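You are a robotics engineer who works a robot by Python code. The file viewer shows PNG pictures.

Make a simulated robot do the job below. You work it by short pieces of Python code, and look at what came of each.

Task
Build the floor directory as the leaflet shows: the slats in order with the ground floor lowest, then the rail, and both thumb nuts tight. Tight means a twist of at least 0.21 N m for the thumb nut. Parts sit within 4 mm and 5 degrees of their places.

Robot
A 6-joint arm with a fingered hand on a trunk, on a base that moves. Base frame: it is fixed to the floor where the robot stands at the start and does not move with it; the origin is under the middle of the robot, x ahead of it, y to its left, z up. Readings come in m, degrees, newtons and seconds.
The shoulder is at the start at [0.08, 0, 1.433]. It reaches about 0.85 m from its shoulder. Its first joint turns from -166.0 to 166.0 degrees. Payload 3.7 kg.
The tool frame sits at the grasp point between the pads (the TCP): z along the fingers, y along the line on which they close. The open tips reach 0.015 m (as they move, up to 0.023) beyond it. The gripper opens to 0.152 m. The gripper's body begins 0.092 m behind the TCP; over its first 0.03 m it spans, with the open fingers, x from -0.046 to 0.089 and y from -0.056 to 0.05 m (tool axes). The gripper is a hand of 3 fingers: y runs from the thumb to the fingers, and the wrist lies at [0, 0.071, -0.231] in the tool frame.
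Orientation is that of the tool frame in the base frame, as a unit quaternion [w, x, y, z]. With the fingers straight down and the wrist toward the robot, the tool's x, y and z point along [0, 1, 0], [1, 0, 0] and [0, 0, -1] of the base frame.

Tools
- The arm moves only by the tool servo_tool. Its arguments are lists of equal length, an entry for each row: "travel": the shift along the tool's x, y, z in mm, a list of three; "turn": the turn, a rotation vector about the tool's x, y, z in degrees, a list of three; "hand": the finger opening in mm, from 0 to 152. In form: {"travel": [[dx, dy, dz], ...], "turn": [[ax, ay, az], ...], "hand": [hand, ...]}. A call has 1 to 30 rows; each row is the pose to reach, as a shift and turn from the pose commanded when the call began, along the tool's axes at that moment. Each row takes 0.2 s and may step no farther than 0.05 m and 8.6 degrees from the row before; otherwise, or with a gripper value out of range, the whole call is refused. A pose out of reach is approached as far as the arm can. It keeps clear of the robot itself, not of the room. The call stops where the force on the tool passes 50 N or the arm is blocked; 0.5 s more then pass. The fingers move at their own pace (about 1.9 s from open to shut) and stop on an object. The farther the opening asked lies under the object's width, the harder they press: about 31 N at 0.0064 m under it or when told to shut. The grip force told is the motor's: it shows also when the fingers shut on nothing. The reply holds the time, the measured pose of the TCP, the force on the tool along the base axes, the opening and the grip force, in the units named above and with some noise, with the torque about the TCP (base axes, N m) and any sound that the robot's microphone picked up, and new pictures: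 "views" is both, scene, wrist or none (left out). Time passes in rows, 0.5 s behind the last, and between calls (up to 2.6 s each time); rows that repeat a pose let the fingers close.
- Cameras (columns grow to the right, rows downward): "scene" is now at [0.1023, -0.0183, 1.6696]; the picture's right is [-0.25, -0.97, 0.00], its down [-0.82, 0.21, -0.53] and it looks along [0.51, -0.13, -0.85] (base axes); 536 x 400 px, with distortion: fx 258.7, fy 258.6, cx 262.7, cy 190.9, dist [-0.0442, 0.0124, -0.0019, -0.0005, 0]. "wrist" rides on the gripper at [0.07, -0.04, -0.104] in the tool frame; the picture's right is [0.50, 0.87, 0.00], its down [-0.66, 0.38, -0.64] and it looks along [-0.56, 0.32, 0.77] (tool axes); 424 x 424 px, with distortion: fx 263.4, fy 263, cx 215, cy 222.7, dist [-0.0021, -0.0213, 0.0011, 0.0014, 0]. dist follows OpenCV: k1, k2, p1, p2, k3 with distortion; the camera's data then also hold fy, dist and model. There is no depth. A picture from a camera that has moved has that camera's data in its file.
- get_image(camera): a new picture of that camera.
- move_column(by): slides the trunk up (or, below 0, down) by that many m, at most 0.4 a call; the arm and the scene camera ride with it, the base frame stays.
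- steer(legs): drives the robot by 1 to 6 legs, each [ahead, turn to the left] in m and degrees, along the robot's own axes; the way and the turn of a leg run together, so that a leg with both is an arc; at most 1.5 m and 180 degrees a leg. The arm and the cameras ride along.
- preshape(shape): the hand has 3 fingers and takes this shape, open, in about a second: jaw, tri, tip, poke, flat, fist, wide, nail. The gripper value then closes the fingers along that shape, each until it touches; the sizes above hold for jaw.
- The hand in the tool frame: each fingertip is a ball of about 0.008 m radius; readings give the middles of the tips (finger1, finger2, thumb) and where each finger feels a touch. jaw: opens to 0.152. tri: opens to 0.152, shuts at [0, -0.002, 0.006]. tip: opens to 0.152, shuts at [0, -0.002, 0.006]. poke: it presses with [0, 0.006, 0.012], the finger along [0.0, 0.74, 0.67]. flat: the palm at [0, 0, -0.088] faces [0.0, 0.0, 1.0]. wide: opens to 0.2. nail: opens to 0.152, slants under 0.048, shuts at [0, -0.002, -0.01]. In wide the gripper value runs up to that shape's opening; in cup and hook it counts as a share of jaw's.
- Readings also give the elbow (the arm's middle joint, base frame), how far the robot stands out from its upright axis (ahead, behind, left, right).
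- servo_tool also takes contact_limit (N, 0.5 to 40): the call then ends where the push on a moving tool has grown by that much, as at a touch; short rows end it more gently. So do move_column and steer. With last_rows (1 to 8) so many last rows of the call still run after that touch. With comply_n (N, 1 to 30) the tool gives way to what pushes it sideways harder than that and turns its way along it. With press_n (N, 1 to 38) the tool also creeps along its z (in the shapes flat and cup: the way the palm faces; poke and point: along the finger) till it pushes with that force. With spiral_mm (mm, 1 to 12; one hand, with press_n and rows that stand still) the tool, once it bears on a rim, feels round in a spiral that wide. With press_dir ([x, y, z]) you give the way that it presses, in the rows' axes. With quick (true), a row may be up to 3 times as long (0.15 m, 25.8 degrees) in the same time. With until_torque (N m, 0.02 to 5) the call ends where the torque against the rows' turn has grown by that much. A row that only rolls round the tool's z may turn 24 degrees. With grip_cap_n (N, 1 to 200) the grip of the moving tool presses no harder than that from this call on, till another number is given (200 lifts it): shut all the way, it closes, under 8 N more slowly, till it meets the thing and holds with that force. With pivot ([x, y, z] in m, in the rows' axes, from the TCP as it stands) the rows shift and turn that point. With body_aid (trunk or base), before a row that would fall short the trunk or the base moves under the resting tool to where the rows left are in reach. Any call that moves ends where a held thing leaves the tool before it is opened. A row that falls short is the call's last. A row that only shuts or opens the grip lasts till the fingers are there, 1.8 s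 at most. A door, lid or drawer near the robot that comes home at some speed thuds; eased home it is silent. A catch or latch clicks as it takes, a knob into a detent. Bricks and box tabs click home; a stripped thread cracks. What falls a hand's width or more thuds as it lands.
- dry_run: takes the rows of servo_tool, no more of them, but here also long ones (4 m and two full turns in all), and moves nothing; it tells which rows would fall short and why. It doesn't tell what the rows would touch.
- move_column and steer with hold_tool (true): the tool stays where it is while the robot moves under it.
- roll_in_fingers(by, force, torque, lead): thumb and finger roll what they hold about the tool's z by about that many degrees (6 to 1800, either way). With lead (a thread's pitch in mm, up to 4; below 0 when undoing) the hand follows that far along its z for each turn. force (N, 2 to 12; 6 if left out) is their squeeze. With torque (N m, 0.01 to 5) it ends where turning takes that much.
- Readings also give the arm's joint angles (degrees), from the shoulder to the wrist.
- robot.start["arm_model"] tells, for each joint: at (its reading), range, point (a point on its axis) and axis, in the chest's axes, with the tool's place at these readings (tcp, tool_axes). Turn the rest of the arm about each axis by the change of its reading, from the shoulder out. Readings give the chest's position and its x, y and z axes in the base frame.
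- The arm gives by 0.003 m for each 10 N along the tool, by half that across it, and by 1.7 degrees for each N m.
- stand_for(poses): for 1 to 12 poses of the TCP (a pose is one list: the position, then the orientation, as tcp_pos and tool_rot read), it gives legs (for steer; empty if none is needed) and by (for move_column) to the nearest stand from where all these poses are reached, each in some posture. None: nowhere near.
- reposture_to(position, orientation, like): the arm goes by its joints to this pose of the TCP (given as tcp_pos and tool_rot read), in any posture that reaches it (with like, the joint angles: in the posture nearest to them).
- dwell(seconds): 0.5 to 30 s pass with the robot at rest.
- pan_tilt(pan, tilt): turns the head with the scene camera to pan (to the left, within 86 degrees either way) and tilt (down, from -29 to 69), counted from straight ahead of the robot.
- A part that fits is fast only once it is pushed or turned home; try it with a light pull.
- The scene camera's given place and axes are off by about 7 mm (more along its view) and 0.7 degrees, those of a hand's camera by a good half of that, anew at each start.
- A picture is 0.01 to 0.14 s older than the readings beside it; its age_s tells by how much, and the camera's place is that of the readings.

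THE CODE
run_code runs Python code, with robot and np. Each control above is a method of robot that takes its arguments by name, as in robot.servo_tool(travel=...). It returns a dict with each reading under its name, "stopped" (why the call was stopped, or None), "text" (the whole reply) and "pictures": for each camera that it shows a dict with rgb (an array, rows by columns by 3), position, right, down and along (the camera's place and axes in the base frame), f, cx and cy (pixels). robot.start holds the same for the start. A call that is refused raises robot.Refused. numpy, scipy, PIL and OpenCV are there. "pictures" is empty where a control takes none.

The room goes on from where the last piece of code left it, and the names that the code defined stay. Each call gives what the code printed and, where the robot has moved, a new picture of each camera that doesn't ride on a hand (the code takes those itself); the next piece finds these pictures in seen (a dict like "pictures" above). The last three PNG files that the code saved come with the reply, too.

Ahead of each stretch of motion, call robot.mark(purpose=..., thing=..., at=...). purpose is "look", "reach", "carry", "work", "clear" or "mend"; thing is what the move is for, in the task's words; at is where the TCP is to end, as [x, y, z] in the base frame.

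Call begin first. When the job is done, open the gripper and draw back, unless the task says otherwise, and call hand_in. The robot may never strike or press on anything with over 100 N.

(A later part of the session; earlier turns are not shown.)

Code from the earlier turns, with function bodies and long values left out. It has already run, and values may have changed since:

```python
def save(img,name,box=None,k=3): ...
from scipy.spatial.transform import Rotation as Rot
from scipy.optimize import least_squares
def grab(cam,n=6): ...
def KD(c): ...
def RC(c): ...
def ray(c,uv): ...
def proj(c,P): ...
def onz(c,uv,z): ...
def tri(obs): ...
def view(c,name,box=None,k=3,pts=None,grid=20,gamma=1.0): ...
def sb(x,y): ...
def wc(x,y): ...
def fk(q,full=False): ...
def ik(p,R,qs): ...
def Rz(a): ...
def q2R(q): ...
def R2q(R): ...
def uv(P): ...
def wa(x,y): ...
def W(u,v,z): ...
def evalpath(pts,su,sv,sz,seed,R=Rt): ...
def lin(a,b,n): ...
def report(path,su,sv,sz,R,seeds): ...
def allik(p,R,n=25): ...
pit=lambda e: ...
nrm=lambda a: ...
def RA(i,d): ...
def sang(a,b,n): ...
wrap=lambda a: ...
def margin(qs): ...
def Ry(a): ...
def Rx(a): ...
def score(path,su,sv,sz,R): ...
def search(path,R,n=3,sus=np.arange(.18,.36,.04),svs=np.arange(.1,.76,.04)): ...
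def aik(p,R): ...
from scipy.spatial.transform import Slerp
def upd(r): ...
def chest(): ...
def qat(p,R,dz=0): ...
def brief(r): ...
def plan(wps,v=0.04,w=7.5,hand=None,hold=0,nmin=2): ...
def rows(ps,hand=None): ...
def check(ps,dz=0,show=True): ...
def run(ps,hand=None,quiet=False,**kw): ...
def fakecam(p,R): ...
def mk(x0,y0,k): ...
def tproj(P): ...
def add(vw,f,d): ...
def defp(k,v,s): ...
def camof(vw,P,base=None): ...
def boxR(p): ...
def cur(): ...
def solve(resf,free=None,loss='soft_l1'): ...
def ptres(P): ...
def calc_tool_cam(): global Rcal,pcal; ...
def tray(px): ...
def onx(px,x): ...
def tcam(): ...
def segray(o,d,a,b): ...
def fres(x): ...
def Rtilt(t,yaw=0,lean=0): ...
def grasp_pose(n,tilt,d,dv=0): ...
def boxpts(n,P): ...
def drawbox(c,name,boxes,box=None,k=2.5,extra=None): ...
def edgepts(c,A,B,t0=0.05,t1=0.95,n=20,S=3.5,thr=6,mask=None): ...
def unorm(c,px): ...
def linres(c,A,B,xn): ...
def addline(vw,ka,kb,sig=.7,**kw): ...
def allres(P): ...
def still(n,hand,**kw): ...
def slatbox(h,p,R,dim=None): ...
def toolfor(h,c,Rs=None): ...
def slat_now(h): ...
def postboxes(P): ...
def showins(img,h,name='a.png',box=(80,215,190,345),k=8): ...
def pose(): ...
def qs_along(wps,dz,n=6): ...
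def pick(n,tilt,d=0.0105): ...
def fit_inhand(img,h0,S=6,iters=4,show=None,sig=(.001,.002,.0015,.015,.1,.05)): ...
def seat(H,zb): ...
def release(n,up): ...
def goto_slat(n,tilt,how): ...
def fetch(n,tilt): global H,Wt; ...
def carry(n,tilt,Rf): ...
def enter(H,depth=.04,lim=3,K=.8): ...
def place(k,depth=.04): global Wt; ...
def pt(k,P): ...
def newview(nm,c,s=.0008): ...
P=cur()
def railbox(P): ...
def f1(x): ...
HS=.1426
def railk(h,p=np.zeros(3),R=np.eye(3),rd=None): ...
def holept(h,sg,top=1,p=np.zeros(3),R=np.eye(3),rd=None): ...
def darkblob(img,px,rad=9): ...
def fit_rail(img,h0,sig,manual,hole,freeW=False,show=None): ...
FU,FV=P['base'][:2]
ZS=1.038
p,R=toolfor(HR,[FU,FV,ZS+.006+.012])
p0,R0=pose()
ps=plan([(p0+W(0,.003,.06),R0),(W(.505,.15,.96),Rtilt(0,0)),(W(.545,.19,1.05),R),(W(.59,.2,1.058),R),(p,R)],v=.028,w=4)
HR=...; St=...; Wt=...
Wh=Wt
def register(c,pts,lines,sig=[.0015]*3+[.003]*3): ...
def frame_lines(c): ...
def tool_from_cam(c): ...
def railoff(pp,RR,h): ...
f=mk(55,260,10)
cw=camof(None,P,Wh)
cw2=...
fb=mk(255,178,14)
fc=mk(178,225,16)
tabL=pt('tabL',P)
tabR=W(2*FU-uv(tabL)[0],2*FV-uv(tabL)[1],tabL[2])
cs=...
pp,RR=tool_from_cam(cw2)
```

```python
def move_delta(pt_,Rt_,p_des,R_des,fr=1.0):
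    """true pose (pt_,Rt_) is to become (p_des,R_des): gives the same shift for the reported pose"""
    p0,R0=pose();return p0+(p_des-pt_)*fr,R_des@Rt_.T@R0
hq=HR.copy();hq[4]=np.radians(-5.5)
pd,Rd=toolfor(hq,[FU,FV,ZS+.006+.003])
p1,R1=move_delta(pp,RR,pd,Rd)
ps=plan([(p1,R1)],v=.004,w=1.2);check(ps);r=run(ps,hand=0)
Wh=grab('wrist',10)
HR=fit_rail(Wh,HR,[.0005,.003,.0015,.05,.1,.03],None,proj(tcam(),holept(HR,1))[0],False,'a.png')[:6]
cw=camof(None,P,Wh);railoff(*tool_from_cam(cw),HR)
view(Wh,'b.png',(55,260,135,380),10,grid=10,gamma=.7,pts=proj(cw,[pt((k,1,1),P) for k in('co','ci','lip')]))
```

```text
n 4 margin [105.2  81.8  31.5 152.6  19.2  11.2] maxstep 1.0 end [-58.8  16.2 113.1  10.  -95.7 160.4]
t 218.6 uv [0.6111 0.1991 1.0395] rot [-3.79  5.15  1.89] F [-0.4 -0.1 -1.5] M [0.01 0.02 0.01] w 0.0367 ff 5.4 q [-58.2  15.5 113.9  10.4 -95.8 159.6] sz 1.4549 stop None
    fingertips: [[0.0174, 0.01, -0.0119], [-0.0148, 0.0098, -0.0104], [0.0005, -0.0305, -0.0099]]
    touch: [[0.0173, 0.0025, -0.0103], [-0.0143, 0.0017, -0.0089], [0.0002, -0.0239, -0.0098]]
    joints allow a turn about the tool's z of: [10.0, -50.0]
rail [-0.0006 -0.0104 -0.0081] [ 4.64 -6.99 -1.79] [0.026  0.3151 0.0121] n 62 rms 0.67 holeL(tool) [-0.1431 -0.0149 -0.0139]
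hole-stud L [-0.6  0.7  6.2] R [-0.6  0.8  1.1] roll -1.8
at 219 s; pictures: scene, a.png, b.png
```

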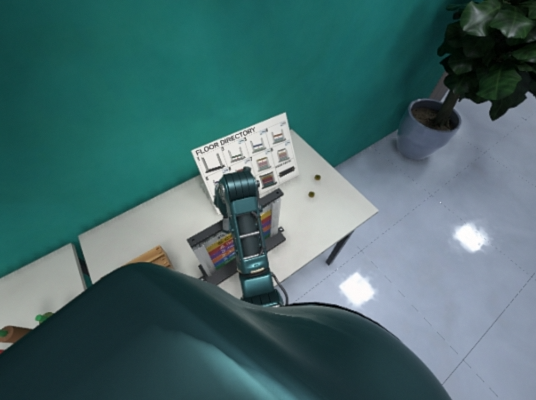

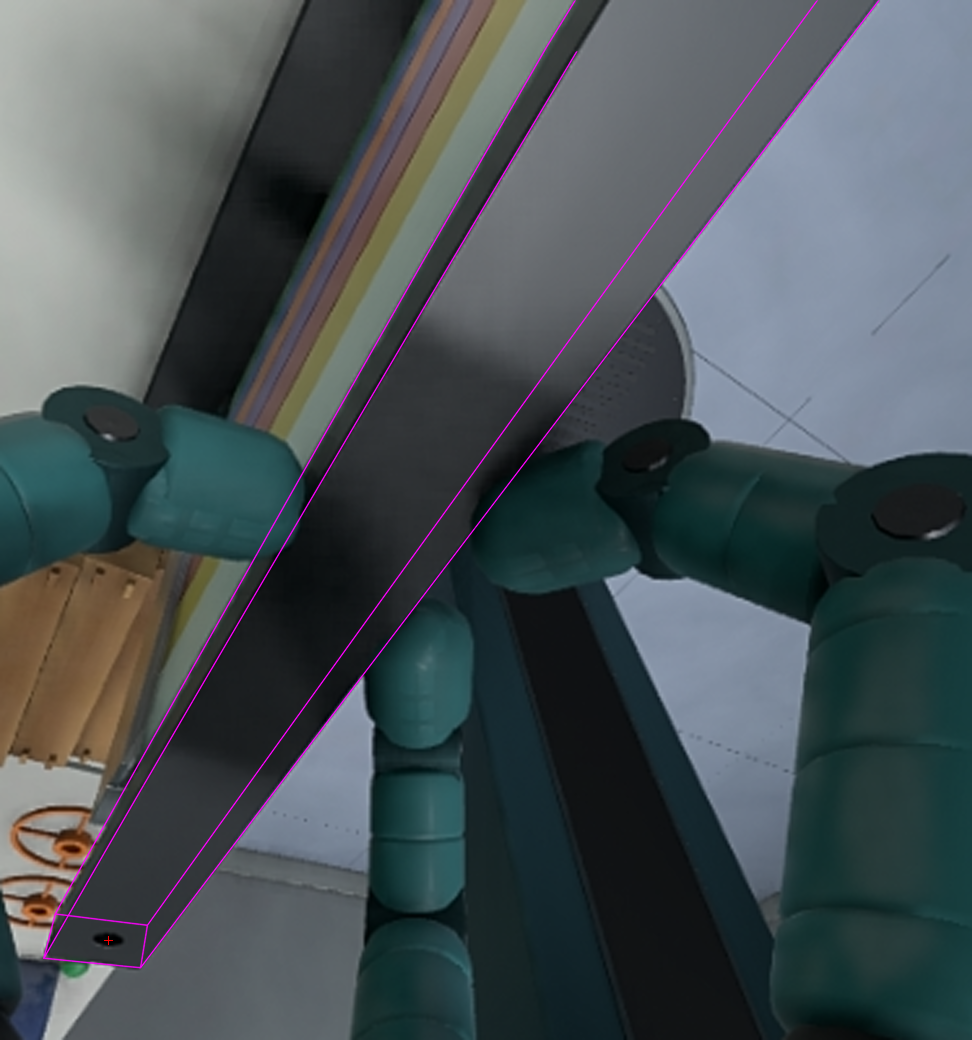

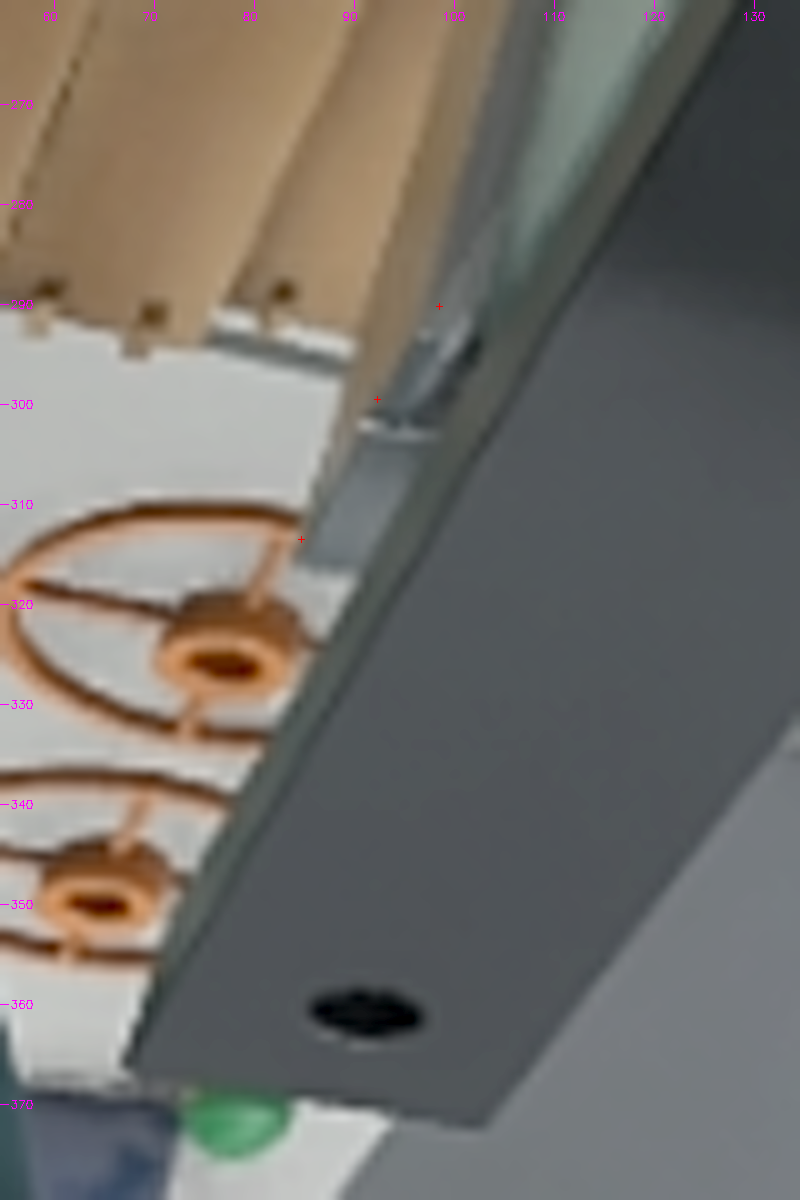

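```python
cw2=register(cw,[(pt(('co',1,1),P),f(291,562),.4),(pt(('ci',1,1),P),f(358,421),.5)],frame_lines(cw))
pp,RR=tool_from_cam(cw2);railoff(pp,RR,HR)
hq=HR.copy();hq[4]=np.radians(-6.);hq[3]+=np.radians(.4)
pd,Rd=toolfor(hq,[FU,FV,ZS+.006+.003])
p1,R1=move_delta(pp,RR,pd,Rd);p0,R0=pose();print(uv(p1)-uv(p0));sl=Slerp([0,1],Rot.from_matrix([R0,R1]))
ps=[(p0+(p1-p0)*t,sl(t).as_matrix()) for t in(.5,1,1)]+[(p1+W(0,0,-d),R1) for d in np.arange(.0015,.0125,.0015)]
r=run(ps,hand=0,contact_limit=2.5)
Wh=grab('wrist',10);St=grab('scene',8)
view(Wh,'a.png',(55,260,135,380),8,grid=10,gamma=.7);view(St,'c.png',(180,160,320,270),7,grid=10)
hp=proj(tcam(),holept(HR,1))[0];print(hp,darkblob(Wh,hp))
HR2=fit_rail(Wh,HR,[.0005,.003,.0015,.05,.1,.03],None,hp,False,'b.png')[:6]
cw=camof(None,P,Wh);railoff(*tool_from_cam(cw),HR2)
```

```text
reg shift [-0.0003 -0.0008 -0.0012] rot [-0.08  0.04 -0.02] [[-0.3, -0.1], [0.6, -0.0]]
hole-stud L [-0.9 -0.2  4.7] R [-1.1 -0.2  0. ] roll -1.8
[0.0011 0.0001 0.0008]
t 220.8 uv [0.6124 0.1983 1.0364] rot [-4.85  5.83  1.8 ] F [ 0.3 -0.3  0.6] M [-0.03 -0.    0.02] w 0.0367 ff 4.7 q [-59.1  15.7 112.9   8.9 -95.2 159.4] sz 1.4549 stop stopped in row 9: the force on the tool changed by as much as was asked; the commanded pose now lies on the row's line, as far along as the tool got
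    fingertips: [[0.0174, 0.01, -0.0119], [-0.0152, 0.0078, -0.0097], [0.0005, -0.0305, -0.0099]]
    touch: [[0.0171, 0.0029, -0.0111], [-0.0133, 0.0021, -0.009], [0.0002, -0.0244, -0.0095]]
    joints allow a turn about the tool's z of: [10.0, -50.0]
    stopped in row 9: the force on the tool changed by as much as was asked; the commanded pose now lies on the row's line, as far along as the tool got
[ 91.392  361.0895] [ 90.0384 359.9351]
rail [-0.0007 -0.0099 -0.0069] [ 4.89 -4.39 -2.3 ] [0.026  0.3151 0.0121] n 60 rms 0.64 holeL(tool) [-0.1431 -0.0156 -0.0133]
hole-stud L [ 1.8 -0.5 -2.2] R [-1.7 -0.5 -2.5] roll 1.5
at 221 s; pictures: scene, a.png, c.png, b.png
```

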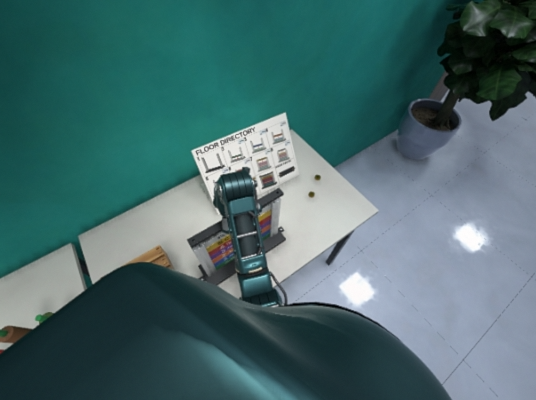

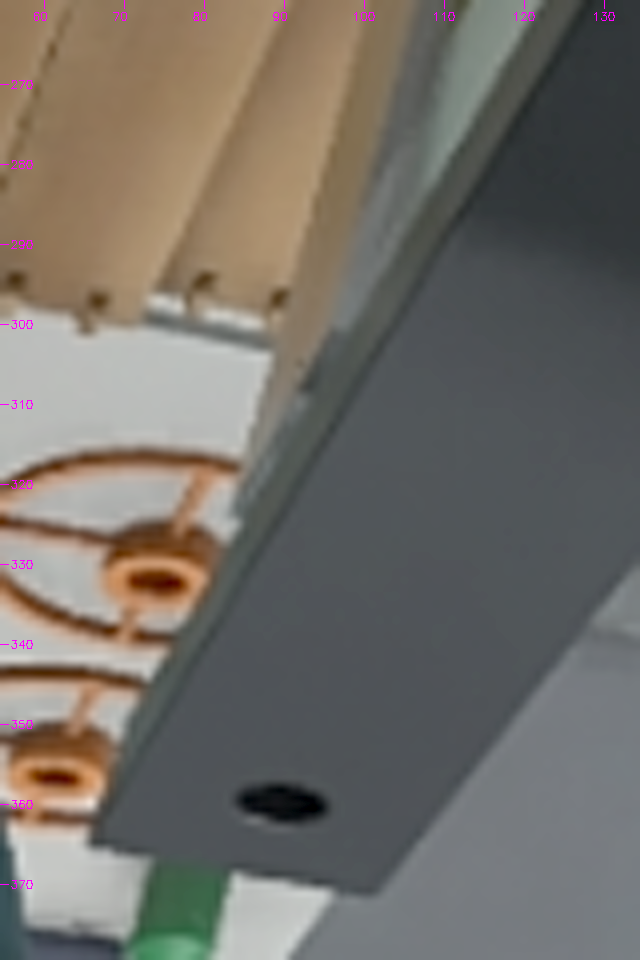

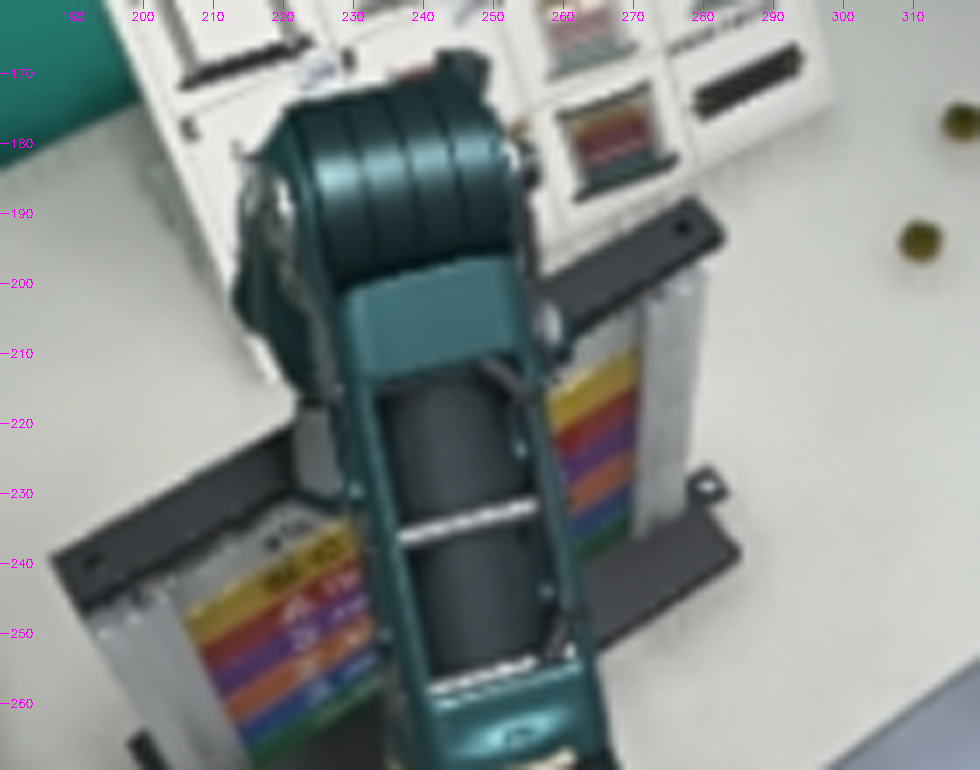

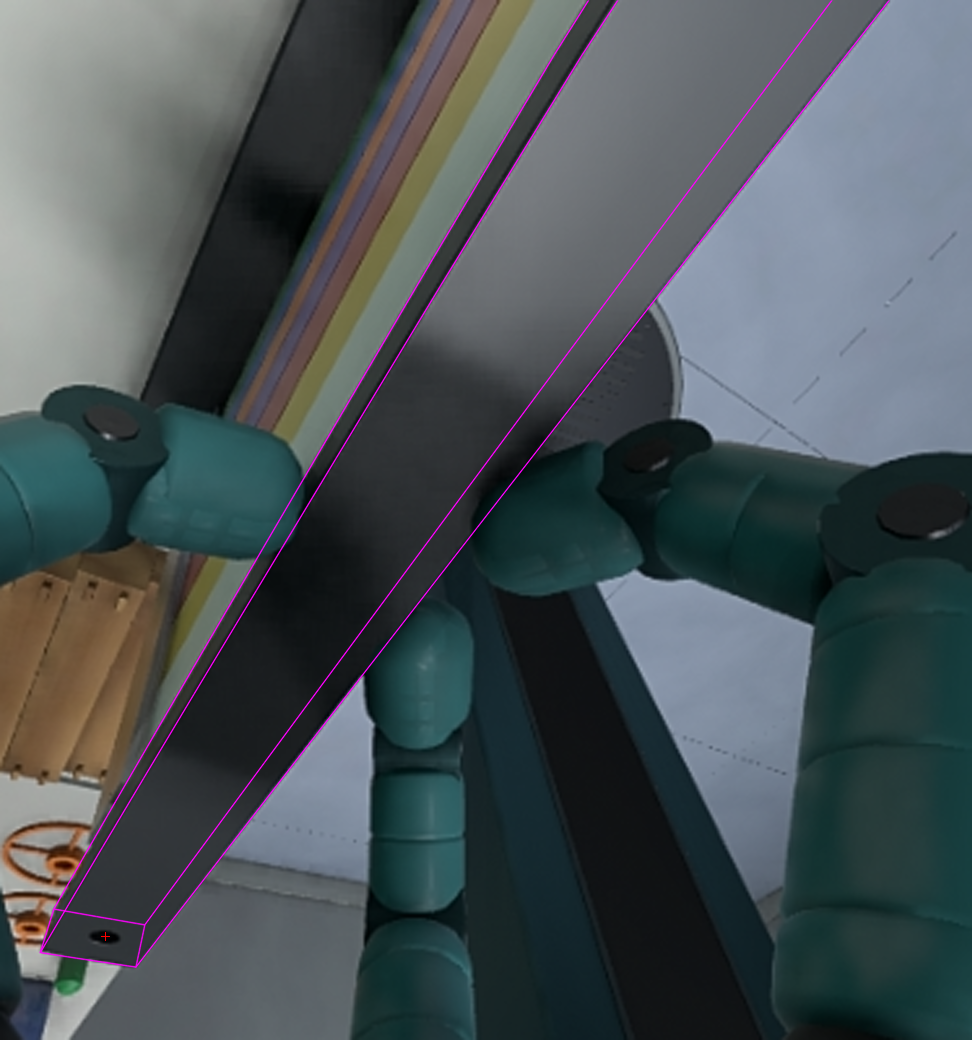

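```python
hubs=[onz(cw2,f(222,664),.757),onz(cw2,f(101,904),.757)];pegs=[onz(cw2,f(283,292),.815),onz(cw2,f(153,314),.83),onz(cw2,f(50,290),.83)]
f8=mk(55,260,8)
print(proj(cw,hubs),[f8(156,581),f8(54,777)],proj(cw,pegs),[f8(204,281),f8(97,300),f8(14,280)],proj(cw,pt(('co',1,1),P)))
view(Wh,'a.png',(70,285,115,340),18,grid=10,gamma=.8,pts=proj(cw,[pt((k,1,1),P) for k in('co','ci','lip')]))
cw3=register(cw,[(hubs[0],f8(156,581),.4),(hubs[1],f8(54,777),.4),(pegs[0],f8(204,281),.5),(pegs[1],f8(97,300),.5),(pt(('co',1,1),P),f8(227,517),.6)],frame_lines(cw))
railoff(*tool_from_cam(cw3),HR2)
view(St,'b.png',(255,178,295,218),18,grid=10)
view(St,'c.png',(178,225,218,265),18,grid=10)
```

```text
[[ 74.207  332.3473]
 [ 62.013  356.8652]] [(74.0625, 332.1875), (61.3125, 356.6875)] [[ 80.4687 294.8137]
 [ 67.3106 297.3261]
 [ 56.801  295.08  ]] [(80.0625, 294.6875), (66.6875, 297.0625), (56.3125, 294.5625)] [[ 83.3456 323.9439]]
reg shift [-0.0001  0.     -0.0003] rot [0.03 0.07 0.05] [[-0.3, 0.0], [0.3, 0.0], [-0.0, -0.0], [0.2, 0.1], [-0.1, -0.2]]
hole-stud L [ 1.4 -0.5 -2.4] R [-1.8 -0.4 -2.9] roll 1.5
at 221 s; pictures: a.png, b.png, c.png
```

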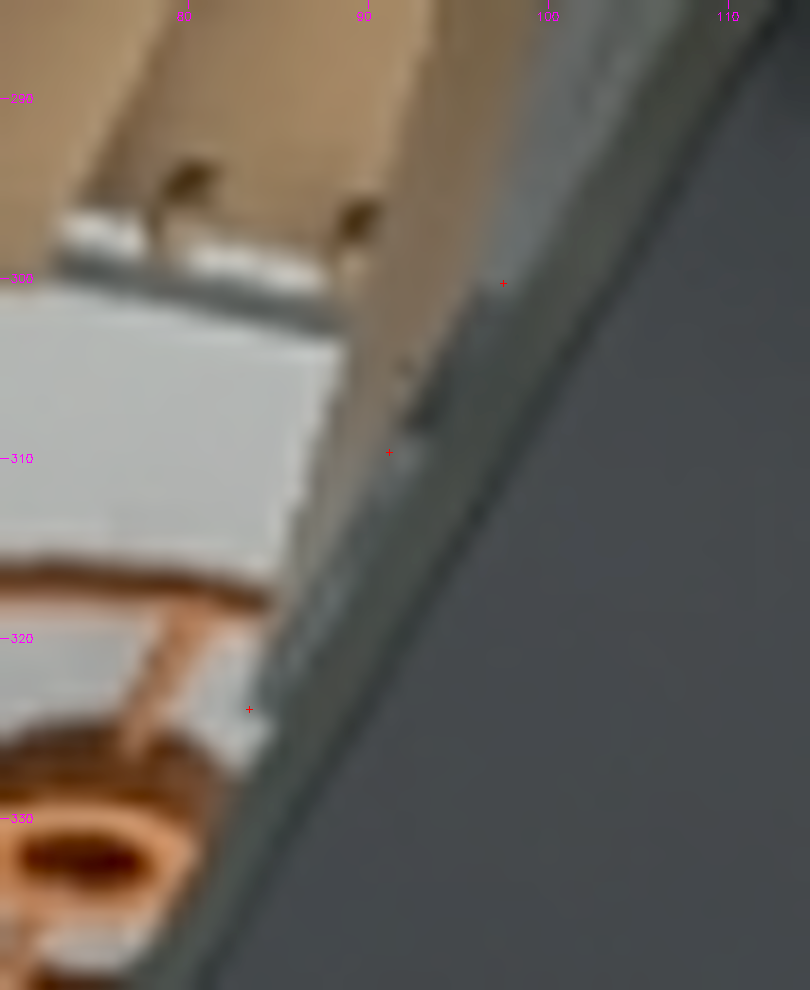

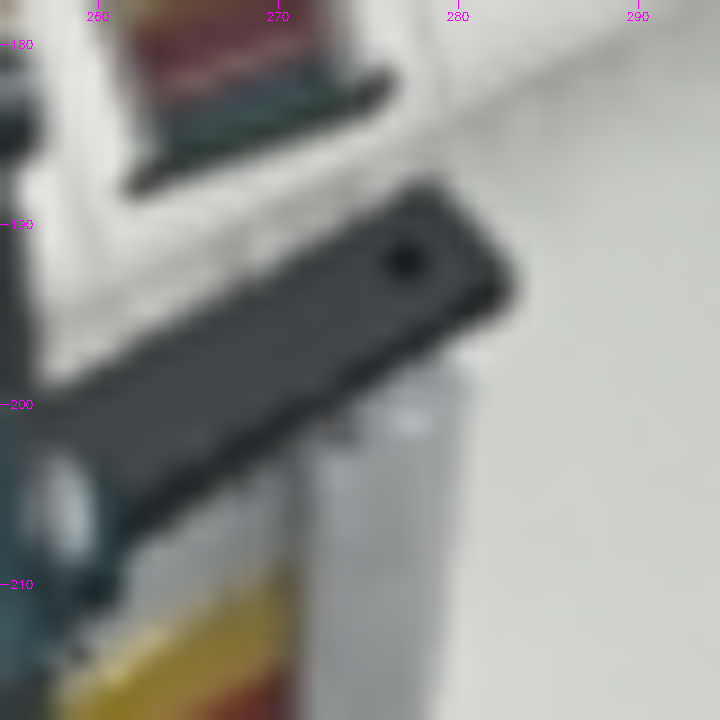

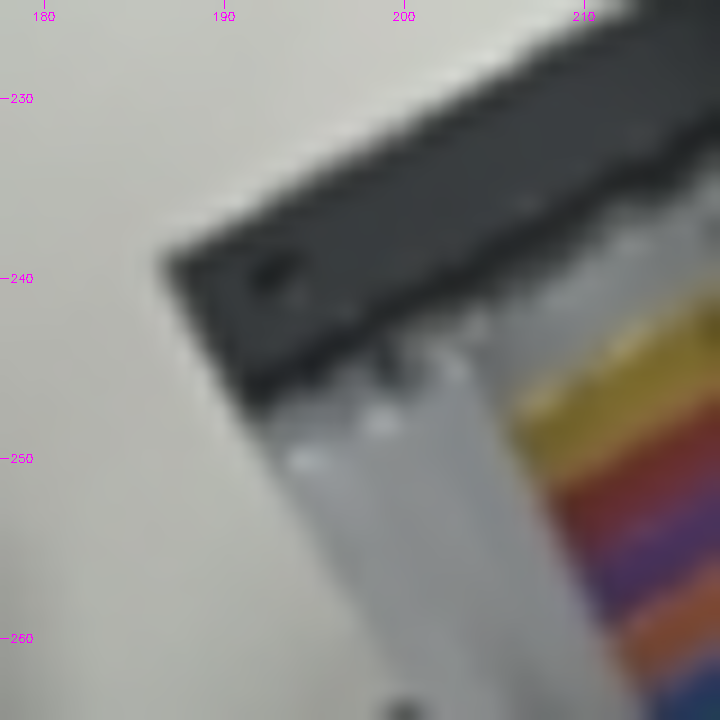

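```python
robot.mark(purpose='mend',thing='rail',at=list(W(.612,.199,1.04)))
pp,RR=tool_from_cam(cw3);HR=HR2.copy()
pd,Rd=toolfor(HR,[FU,FV,ZS+.006+.0005])
p1,R1=move_delta(pp,RR,pd,Rd);p0,R0=pose();print(uv(p1)-uv(p0));sl=Slerp([0,1],Rot.from_matrix([R0,R1]))
r=run([(p0+W(0,0,.002),R0),(p1,sl(.5).as_matrix()),(p1,R1)],hand=0)
def measure_rail():
    global Wh,HR,cw,pp,RR
    Wh=grab('wrist',10)
    hp=proj(tcam(),holept(HR,1))[0]
    HR=fit_rail(Wh,HR,[.0005,.003,.0015,.05,.1,.03],None,hp,False,'b.png')[:6]
    cw=camof(None,P,Wh);railoff(*tool_from_cam(cw),HR)
    view(Wh,'a.png',(50,275,115,375),10,grid=10,gamma=.8,pts=proj(cw,[pt((k,1,1),P) for k in('co','ci','lip')]+hubs))
measure_rail()
```

```text
[0.0002 0.0003 0.0028]
t 221.9 uv [0.6121 0.1998 1.0383] rot [-5.24  4.58  2.46] F [-0.5 -0.3 -0.3] M [ 0.01  0.   -0.02] w 0.0367 ff 5.0 q [-59.   15.  114.3   9.5 -94.7 158.7] sz 1.4549 stop None
    fingertips: [[0.0174, 0.01, -0.0119], [-0.0152, 0.0089, -0.0103], [0.0005, -0.0305, -0.0099]]
    touch: [[0.0173, 0.003, -0.0099], [-0.0135, 0.0026, -0.0087], [-0.0001, -0.0248, -0.01]]
    joints allow a turn about the tool's z of: [10.0, -50.0]
rail [-0.0007 -0.0098 -0.0064] [ 6.19 -4.33 -2.34] [0.026  0.3151 0.0121] n 62 rms 0.53 holeL(tool) [-0.143  -0.0155 -0.016 ]
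hole-stud L [-0.   0.3  3.3] R [-0.3  0.3 -2.3] roll 0.3
at 222 s; pictures: scene, b.png, a.png
```

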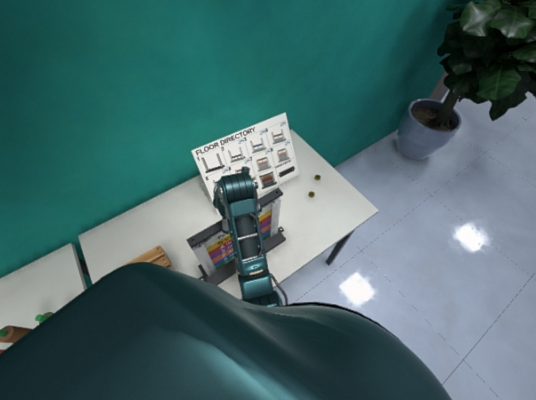

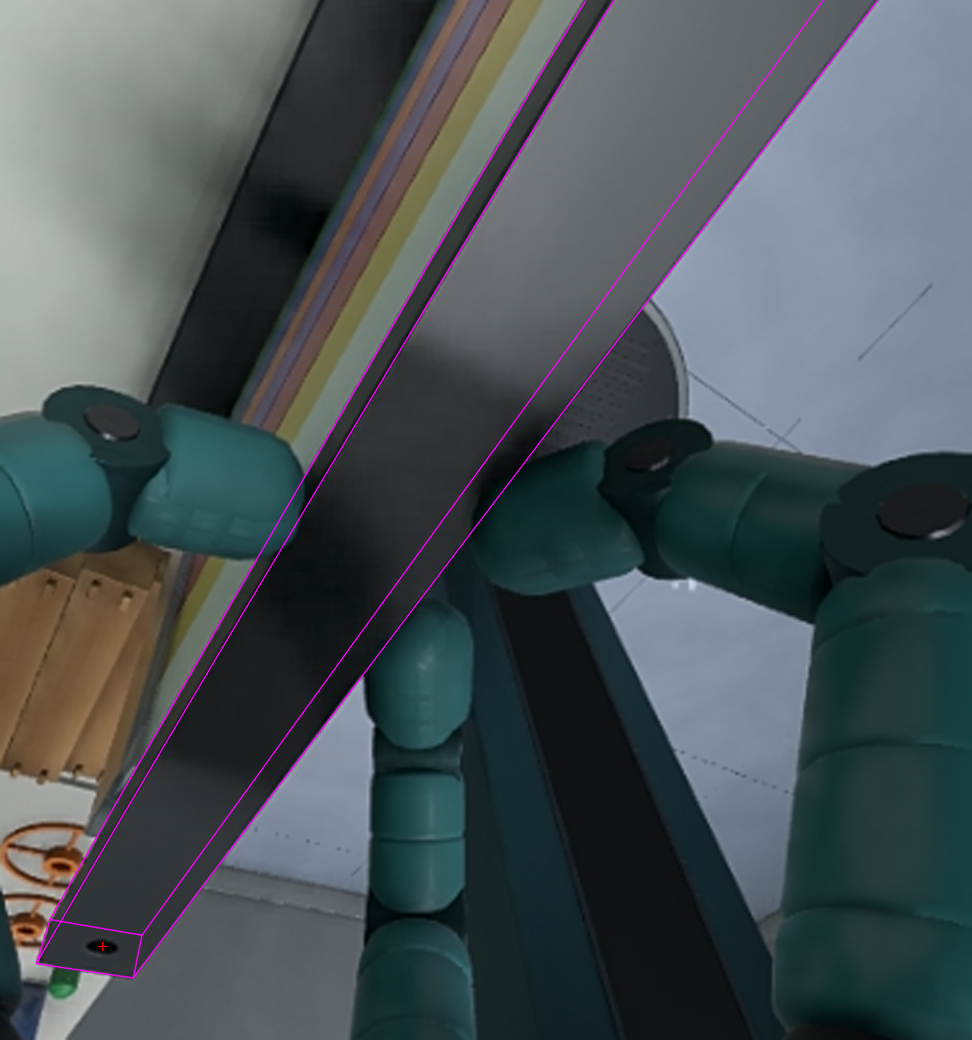

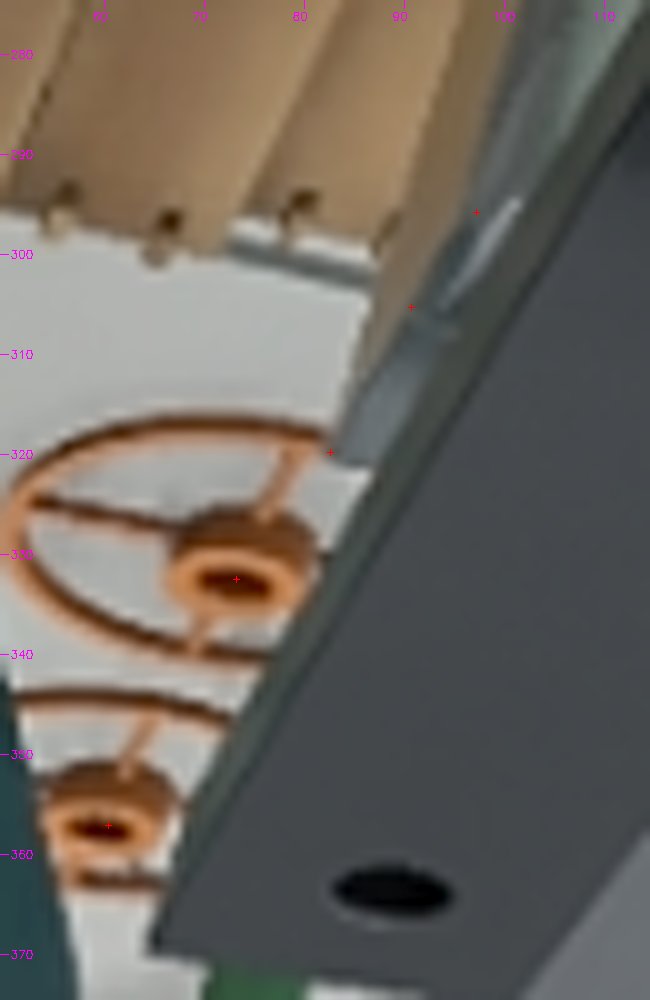

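```python
robot.mark(purpose='carry',thing='rail',at=list(W(.612,.199,1.014)))
pp,RR=tool_from_cam(cw)
pd,Rd=toolfor(HR,[FU,FV-.0003,ZS+.006-.001])
p1,R1=move_delta(pp,RR,pd,Rd);p0,R0=pose();print(uv(p1)-uv(p0));sl=Slerp([0,1],Rot.from_matrix([R0,R1]))
ps=[(p0+(p1-p0)*t,sl(t).as_matrix()) for t in(.5,1)]+[(p1+W(0,0,-d),R1) for d in np.arange(.0012,.0125,.0012)]
r=run(ps,hand=0,contact_limit=3.5)
measure_rail()
```

```text
[ 0.0002 -0.0006 -0.0015]
t 223.7 uv [0.612  0.2005 1.0347] rot [-5.87  4.44  2.46] F [ 0.4  0.4 -0.3] M [ 0.   -0.01  0.01] w 0.0374 ff 5.3 q [-59.4  14.4 114.2   8.6 -93.6 158.5] sz 1.4549 stop stopped in row 6: the force on the tool changed by as much as was asked; the commanded pose now lies on the row's line, as far along as the tool got
    fingertips: [[0.0166, 0.01, -0.0125], [-0.0153, 0.0081, -0.0101], [-0.0005, -0.0304, -0.0116]]
    touch: [[0.017, 0.0034, -0.0102], [-0.0142, 0.0024, -0.0093], [0.0001, -0.0235, -0.0102]]
    joints allow a turn about the tool's z of: [10.0, -50.0]
    stopped in row 6: the force on the tool changed by as much as was asked; the commanded pose now lies on the row's line, as far along as the tool got
rail [-0.0008 -0.0098 -0.0074] [ 6.03 -5.39 -2.4 ] [0.026  0.3151 0.0121] n 61 rms 0.59 holeL(tool) [-0.1431 -0.0156 -0.0167]
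hole-stud L [ 1.8  0.3 -2.4] R [ 1.2  0.3 -3.1] roll -1.1
at 224 s; pictures: scene, b.png, a.png
```

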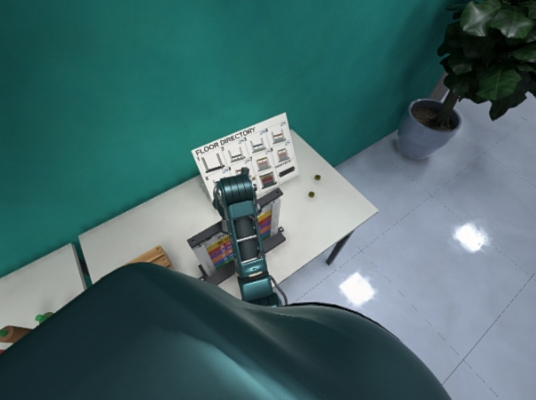

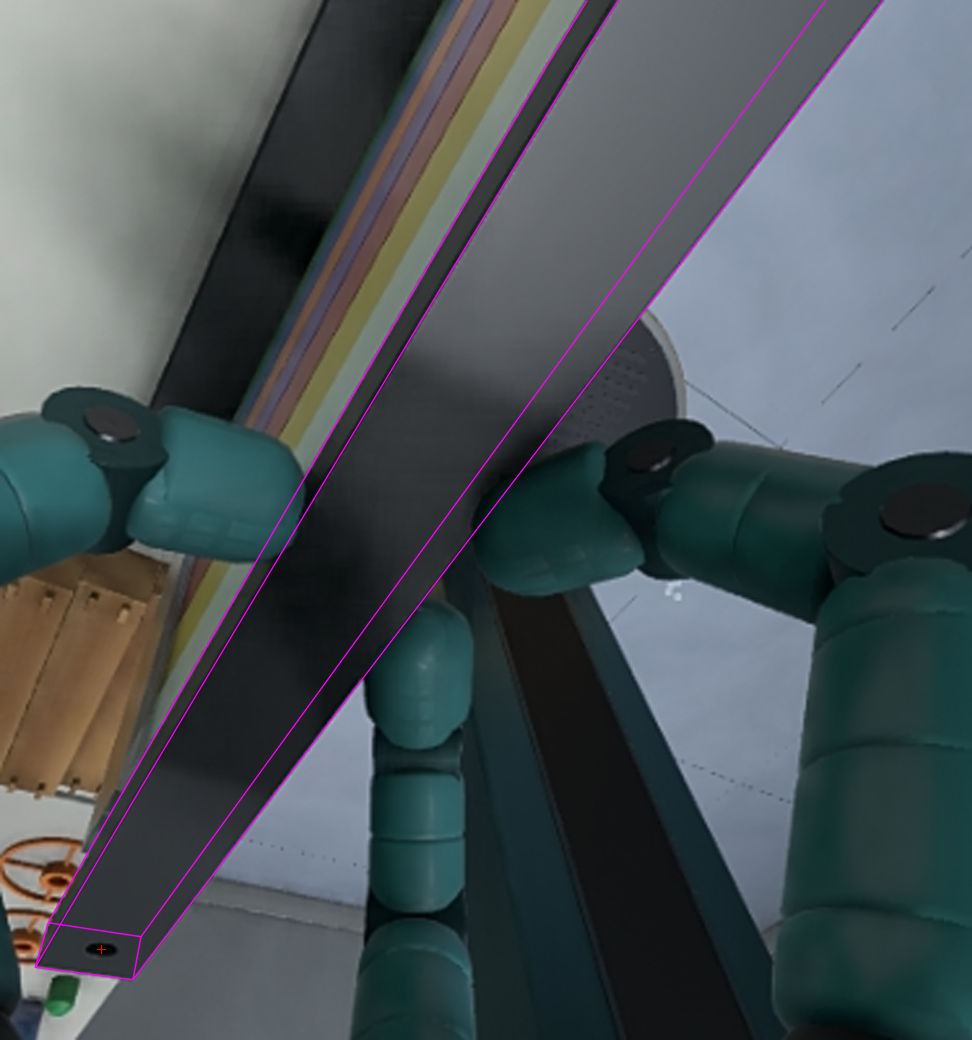

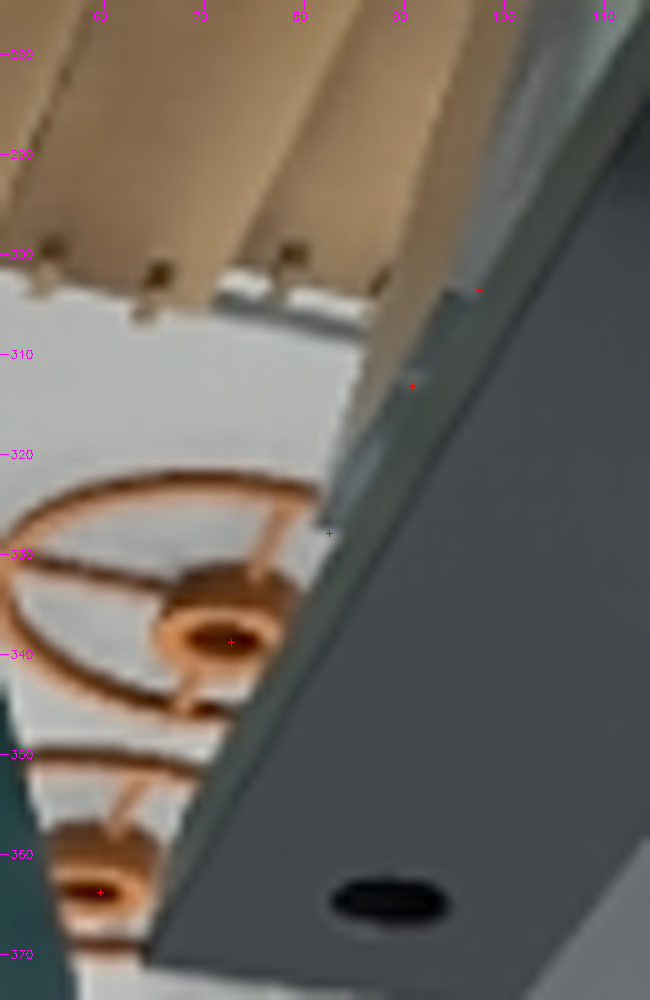

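```python
St=grab('scene',24)
cs=register(St,[(tabL,fc(387,873),.4),(tabR,fb(363,720),.4),(pt(('base',1,1,1),P),fc(318,657),.6),(pt(('base',-1,-1,1),P),fb(437,852),.6),(pt(('co',-1,1),P),fc(255,413),.5),(pt(('lip',-1,1),P),fc(408,330),.5),(pt(('co',-1,-1),P),fb(370,295),.6)],[],sig=[.007]*3+[.012]*3)
print(uv(cs['position']))
pp,RR=tool_from_cam(cw);cc,Rs,k=railk(HR,pp,RR)
def resid(c,A,B,nm,**kw):
    e=edgepts(c,A,B,**kw)
    if len(e)==0: print(nm,'none');return
    r=linres(c,A,B,unorm(c,e));d=np.linalg.norm((A+B)/2-c['position'])/c['f']*1e3
    a,b=proj(c,[A,B]);R=RC(c);n=np.cross((A-c['position']),(B-c['position']));n=nrm(n)
    print(nm,len(e),'px %.2f +- %.2f'%(r.mean(),r.std()),'-> mm',(uv(n)*r.mean()*d).round(2))
for s_ in(1,-1):
    resid(cs,pt(('co',s_,1),P),pt(('cob',s_,1),P),'postL outer %d'%s_,t0=.05,t1=.35,n=10,S=1.8,thr=3)
resid(cs,pt(('co',-1,-1),P),pt(('cob',-1,-1),P),'postR outer',t0=.05,t1=.6,n=14,S=1.8,thr=3)
resid(cs,pt(('lip',-1,1),P),pt(('lipb',-1,1),P),'postL lip',t0=.2,t1=.8,n=14,S=1.8,thr=3)
resid(cs,pt(('lip',-1,-1),P),pt(('lipb',-1,-1),P),'postR lip',t0=.2,t1=.8,n=14,S=1.8,thr=3)
resid(cs,k(-1,1,1),k(1,1,1),'rail L end',t0=.25,t1=.65,n=4,S=2,thr=3)
resid(cs,k(-1,-1,1),k(1,-1,1),'rail R end',t0=.35,t1=.65,n=4,S=2,thr=3)
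resid(cs,k(1,-1,1),k(1,1,1),'rail back L',t0=.72,t1=.96,n=12,S=2,thr=3)
resid(cs,k(1,-1,1),k(1,1,1),'rail back R',t0=.04,t1=.2,n=8,S=2,thr=3)
drawbox(cs,'a.png',postboxes(P)+[[k(a,b,d) for a in(-1,1) for b in(-1,1) for d in(-1,1)]],box=(180,180,295,290),k=9)
```

```text
reg shift [-0.0041  0.0002  0.011 ] rot [-0.18  0.01  0.29] [[-0.3, 0.6], [0.1, -0.3], [0.2, -0.3], [0.0, 0.0], [-0.7, 0.6], [0.6, -0.9], [0.2, -0.1]]
[0.2852 0.3464 1.7057]
postL outer 1 10 px 0.24 +- 0.04 -> mm [-0.02  0.83  0.  ]
postL outer -1 10 px 0.11 +- 0.14 -> mm [-0.01  0.37  0.  ]
postR outer 14 px 0.50 +- 0.06 -> mm [1.22 1.34 0.  ]
postL lip 14 px 0.09 +- 0.06 -> mm [ 0.02  0.3  -0.  ]
postR lip 14 px 0.28 +- 0.11 -> mm [ 0.63  0.78 -0.  ]
rail L end 4 px 1.34 +- 0.03 -> mm [-0.01 -3.84 -0.08]
rail R end 4 px 0.12 +- 0.05 -> mm [-0.   -0.35  0.16]
rail back L 12 px -0.34 +- 0.05 -> mm [-0.88  0.   -0.47]
rail back R 8 px 0.02 +- 0.12 -> mm [ 0.06 -0.    0.03]
at 224 s; pictures: a.png
```

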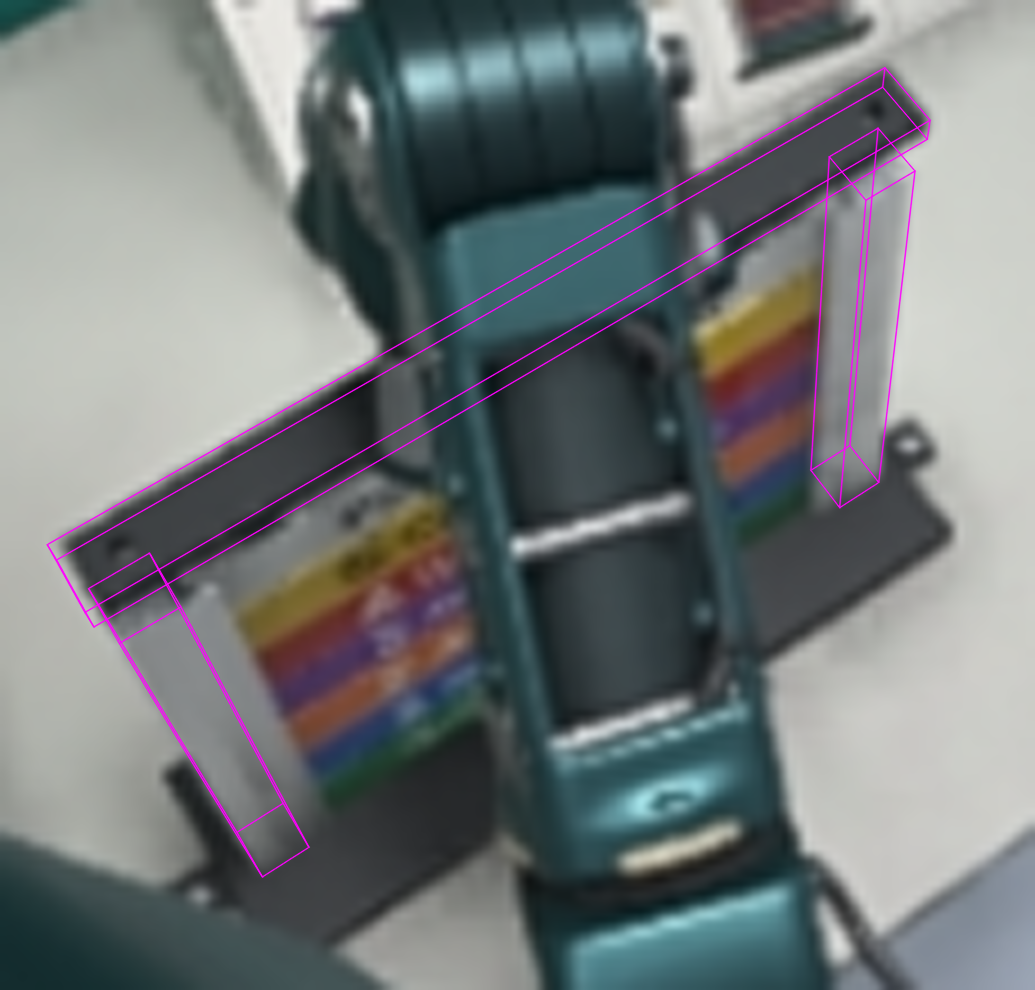

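```python
robot.mark(purpose='mend',thing='rail',at=list(W(.612,.203,1.014)))
p0,R0=pose()
sh=W(-.0006,.0025,0)
ps=[(p0+sh*.4+W(0,0,.0012),R0),(p0+sh+W(0,0,.0012),R0),(p0+sh+W(0,0,.0006),R0)]+[(p0+sh+W(0,0,-d),R0) for d in np.arange(.0006,.012,.0012)]
r=run(ps,hand=0,contact_limit=4)
measure_rail()
```

```text
t 226.8 uv [0.6131 0.2018 1.0236] rot [-5.87  4.44  2.46] F [-0.   0.1 -0.9] M [0.03 0.01 0.04] w 0.0364 ff 4.9 q [-59.7  13.4 113.1   8.4 -91.4 158.4] sz 1.4549 stop None
    fingertips: [[0.0171, 0.0098, -0.0119], [-0.0153, 0.0081, -0.0101], [0.0001, -0.03, -0.0094]]
    touch: [[0.0147, 0.0023, -0.0061], [-0.0137, 0.0014, -0.0112], [0.0005, -0.0247, -0.0098]]
    joints allow a turn about the tool's z of: [10.0, -50.0]
rail [-0.0006 -0.0104 -0.0103] [ 5.84 -6.15 -1.7 ] [0.026  0.3151 0.0121] n 60 rms 1.25 holeL(tool) [-0.143  -0.0145 -0.019 ]
hole-stud L [ -0.3   2.1 -10. ] R [ 3.1  2.1 -9.4] roll -1.7
at 227 s; pictures: scene, b.png, a.png
```

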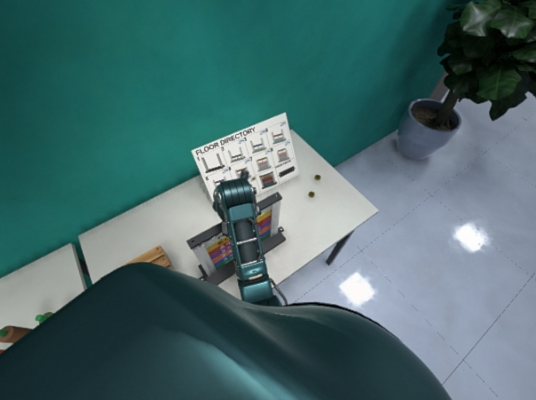

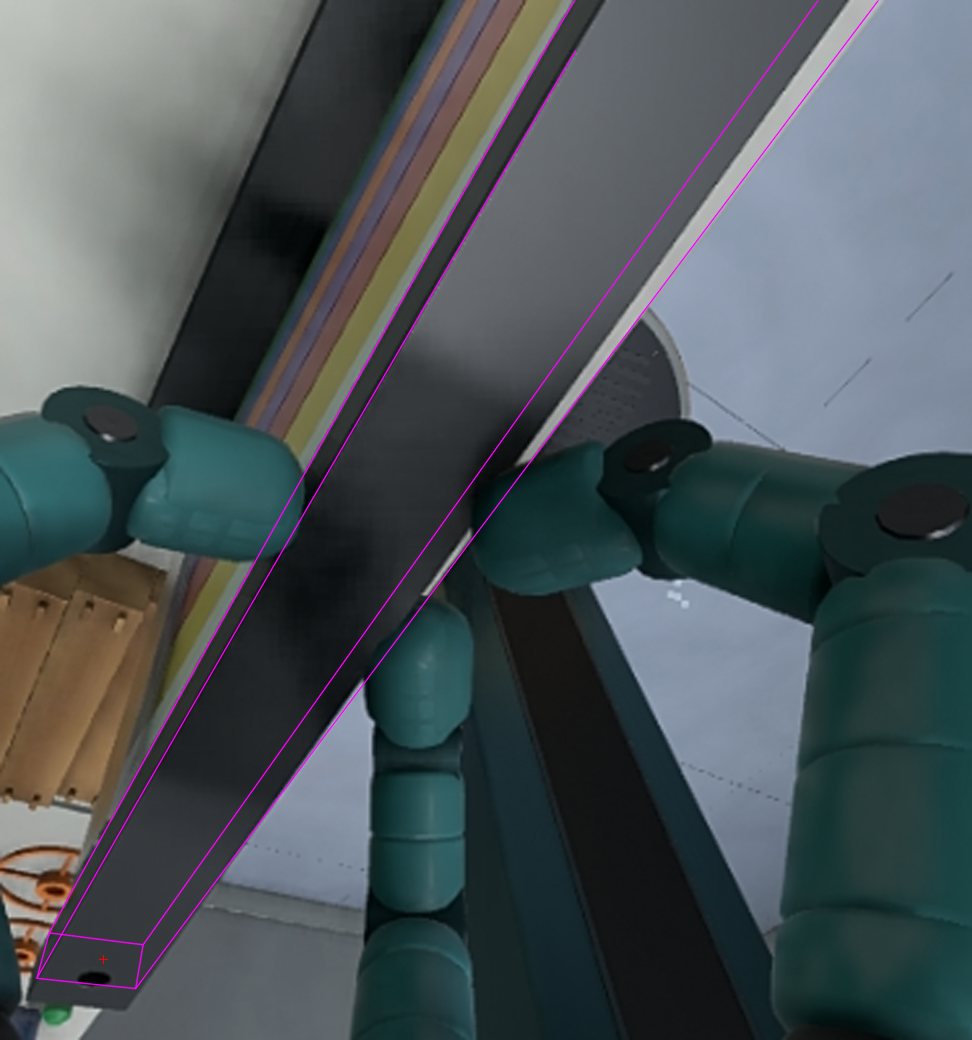

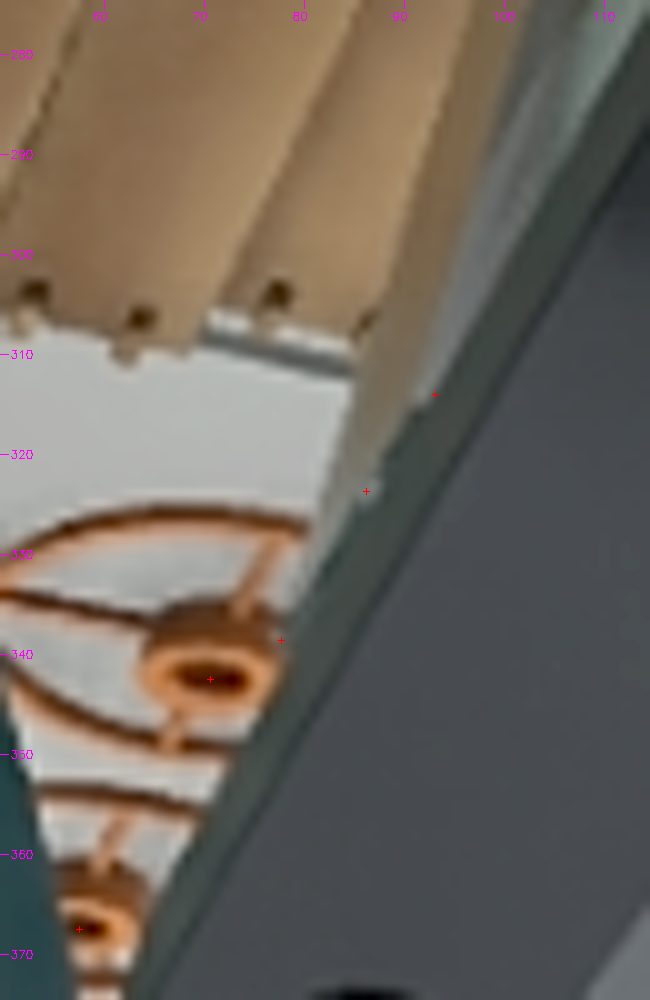

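```python
f26=mk(50,0,2.6)
man=[((1,-1,1),(1,1,1),[f26(27,1000),f26(607,0)]),((-1,-1,1),(-1,1,1),[f26(127,1010),f26(851,0),f26(530,440)]),((-1,1,1),(1,1,1),[f26(35,1001),f26(120,1009)]),((1,-1,-1),(1,1,-1),[f26(574,0)])]
h0=HR.copy();h0[2]=-.0074;h0[3]=np.radians(10);h0[0]=-.0008
HR=fit_rail(Wh,h0,[.0005,.003,.0015,.05,.1,.03],man,f26(94,978),False,'b.png')[:6]
railoff(*tool_from_cam(cw),HR)
St=grab('scene',24)
pp,RR=tool_from_cam(cw);cc,Rs,k=railk(HR,pp,RR)
cs2=dict(cs);cs2['rgb']=St['rgb']
resid(cs2,pt(('co',-1,1),P),pt(('cob',-1,1),P),'postL outer',t0=.05,t1=.35,n=10,S=1.8,thr=3)
resid(cs2,pt(('co',-1,-1),P),pt(('cob',-1,-1),P),'postR outer',t0=.05,t1=.6,n=14,S=1.8,thr=3)
resid(cs2,k(-1,1,1),k(1,1,1),'rail L end',t0=.25,t1=.65,n=4,S=2.5,thr=3)
resid(cs2,k(-1,-1,1),k(1,-1,1),'rail R end',t0=.35,t1=.65,n=4,S=2.5,thr=3)
resid(cs2,k(1,-1,1),k(1,1,1),'rail back L',t0=.72,t1=.96,n=12,S=2,thr=3)
resid(cs2,k(1,-1,1),k(1,1,1),'rail back R',t0=.04,t1=.2,n=8,S=2,thr=3)
view(St,'c.png',(180,180,295,290),9,grid=10)
```

```text
rail [-0.0009 -0.01   -0.0063] [ 9.53 -7.4  -2.55] [0.026  0.3151 0.0121] n 61 rms 0.43 holeL(tool) [-0.1424 -0.0155 -0.0244]
hole-stud L [ 1.1  2.1 -4.7] R [  0.4   2.7 -22.5] roll -3.0
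postL outer 10 px 0.17 +- 0.18 -> mm [-0.02  0.56  0.  ]
postR outer 14 px 0.49 +- 0.09 -> mm [1.19 1.3  0.  ]
rail L end 4 px 1.01 +- 0.03 -> mm [-0.01 -2.9  -0.07]
rail R end 4 px -0.15 +- 0.03 -> mm [ 0.01  0.44 -0.19]
rail back L 12 px -0.24 +- 0.04 -> mm [-0.64  0.02 -0.34]
rail back R 8 px -0.03 +- 0.07 -> mm [-0.08  0.   -0.04]
at 227 s; pictures: b.png, c.png
```

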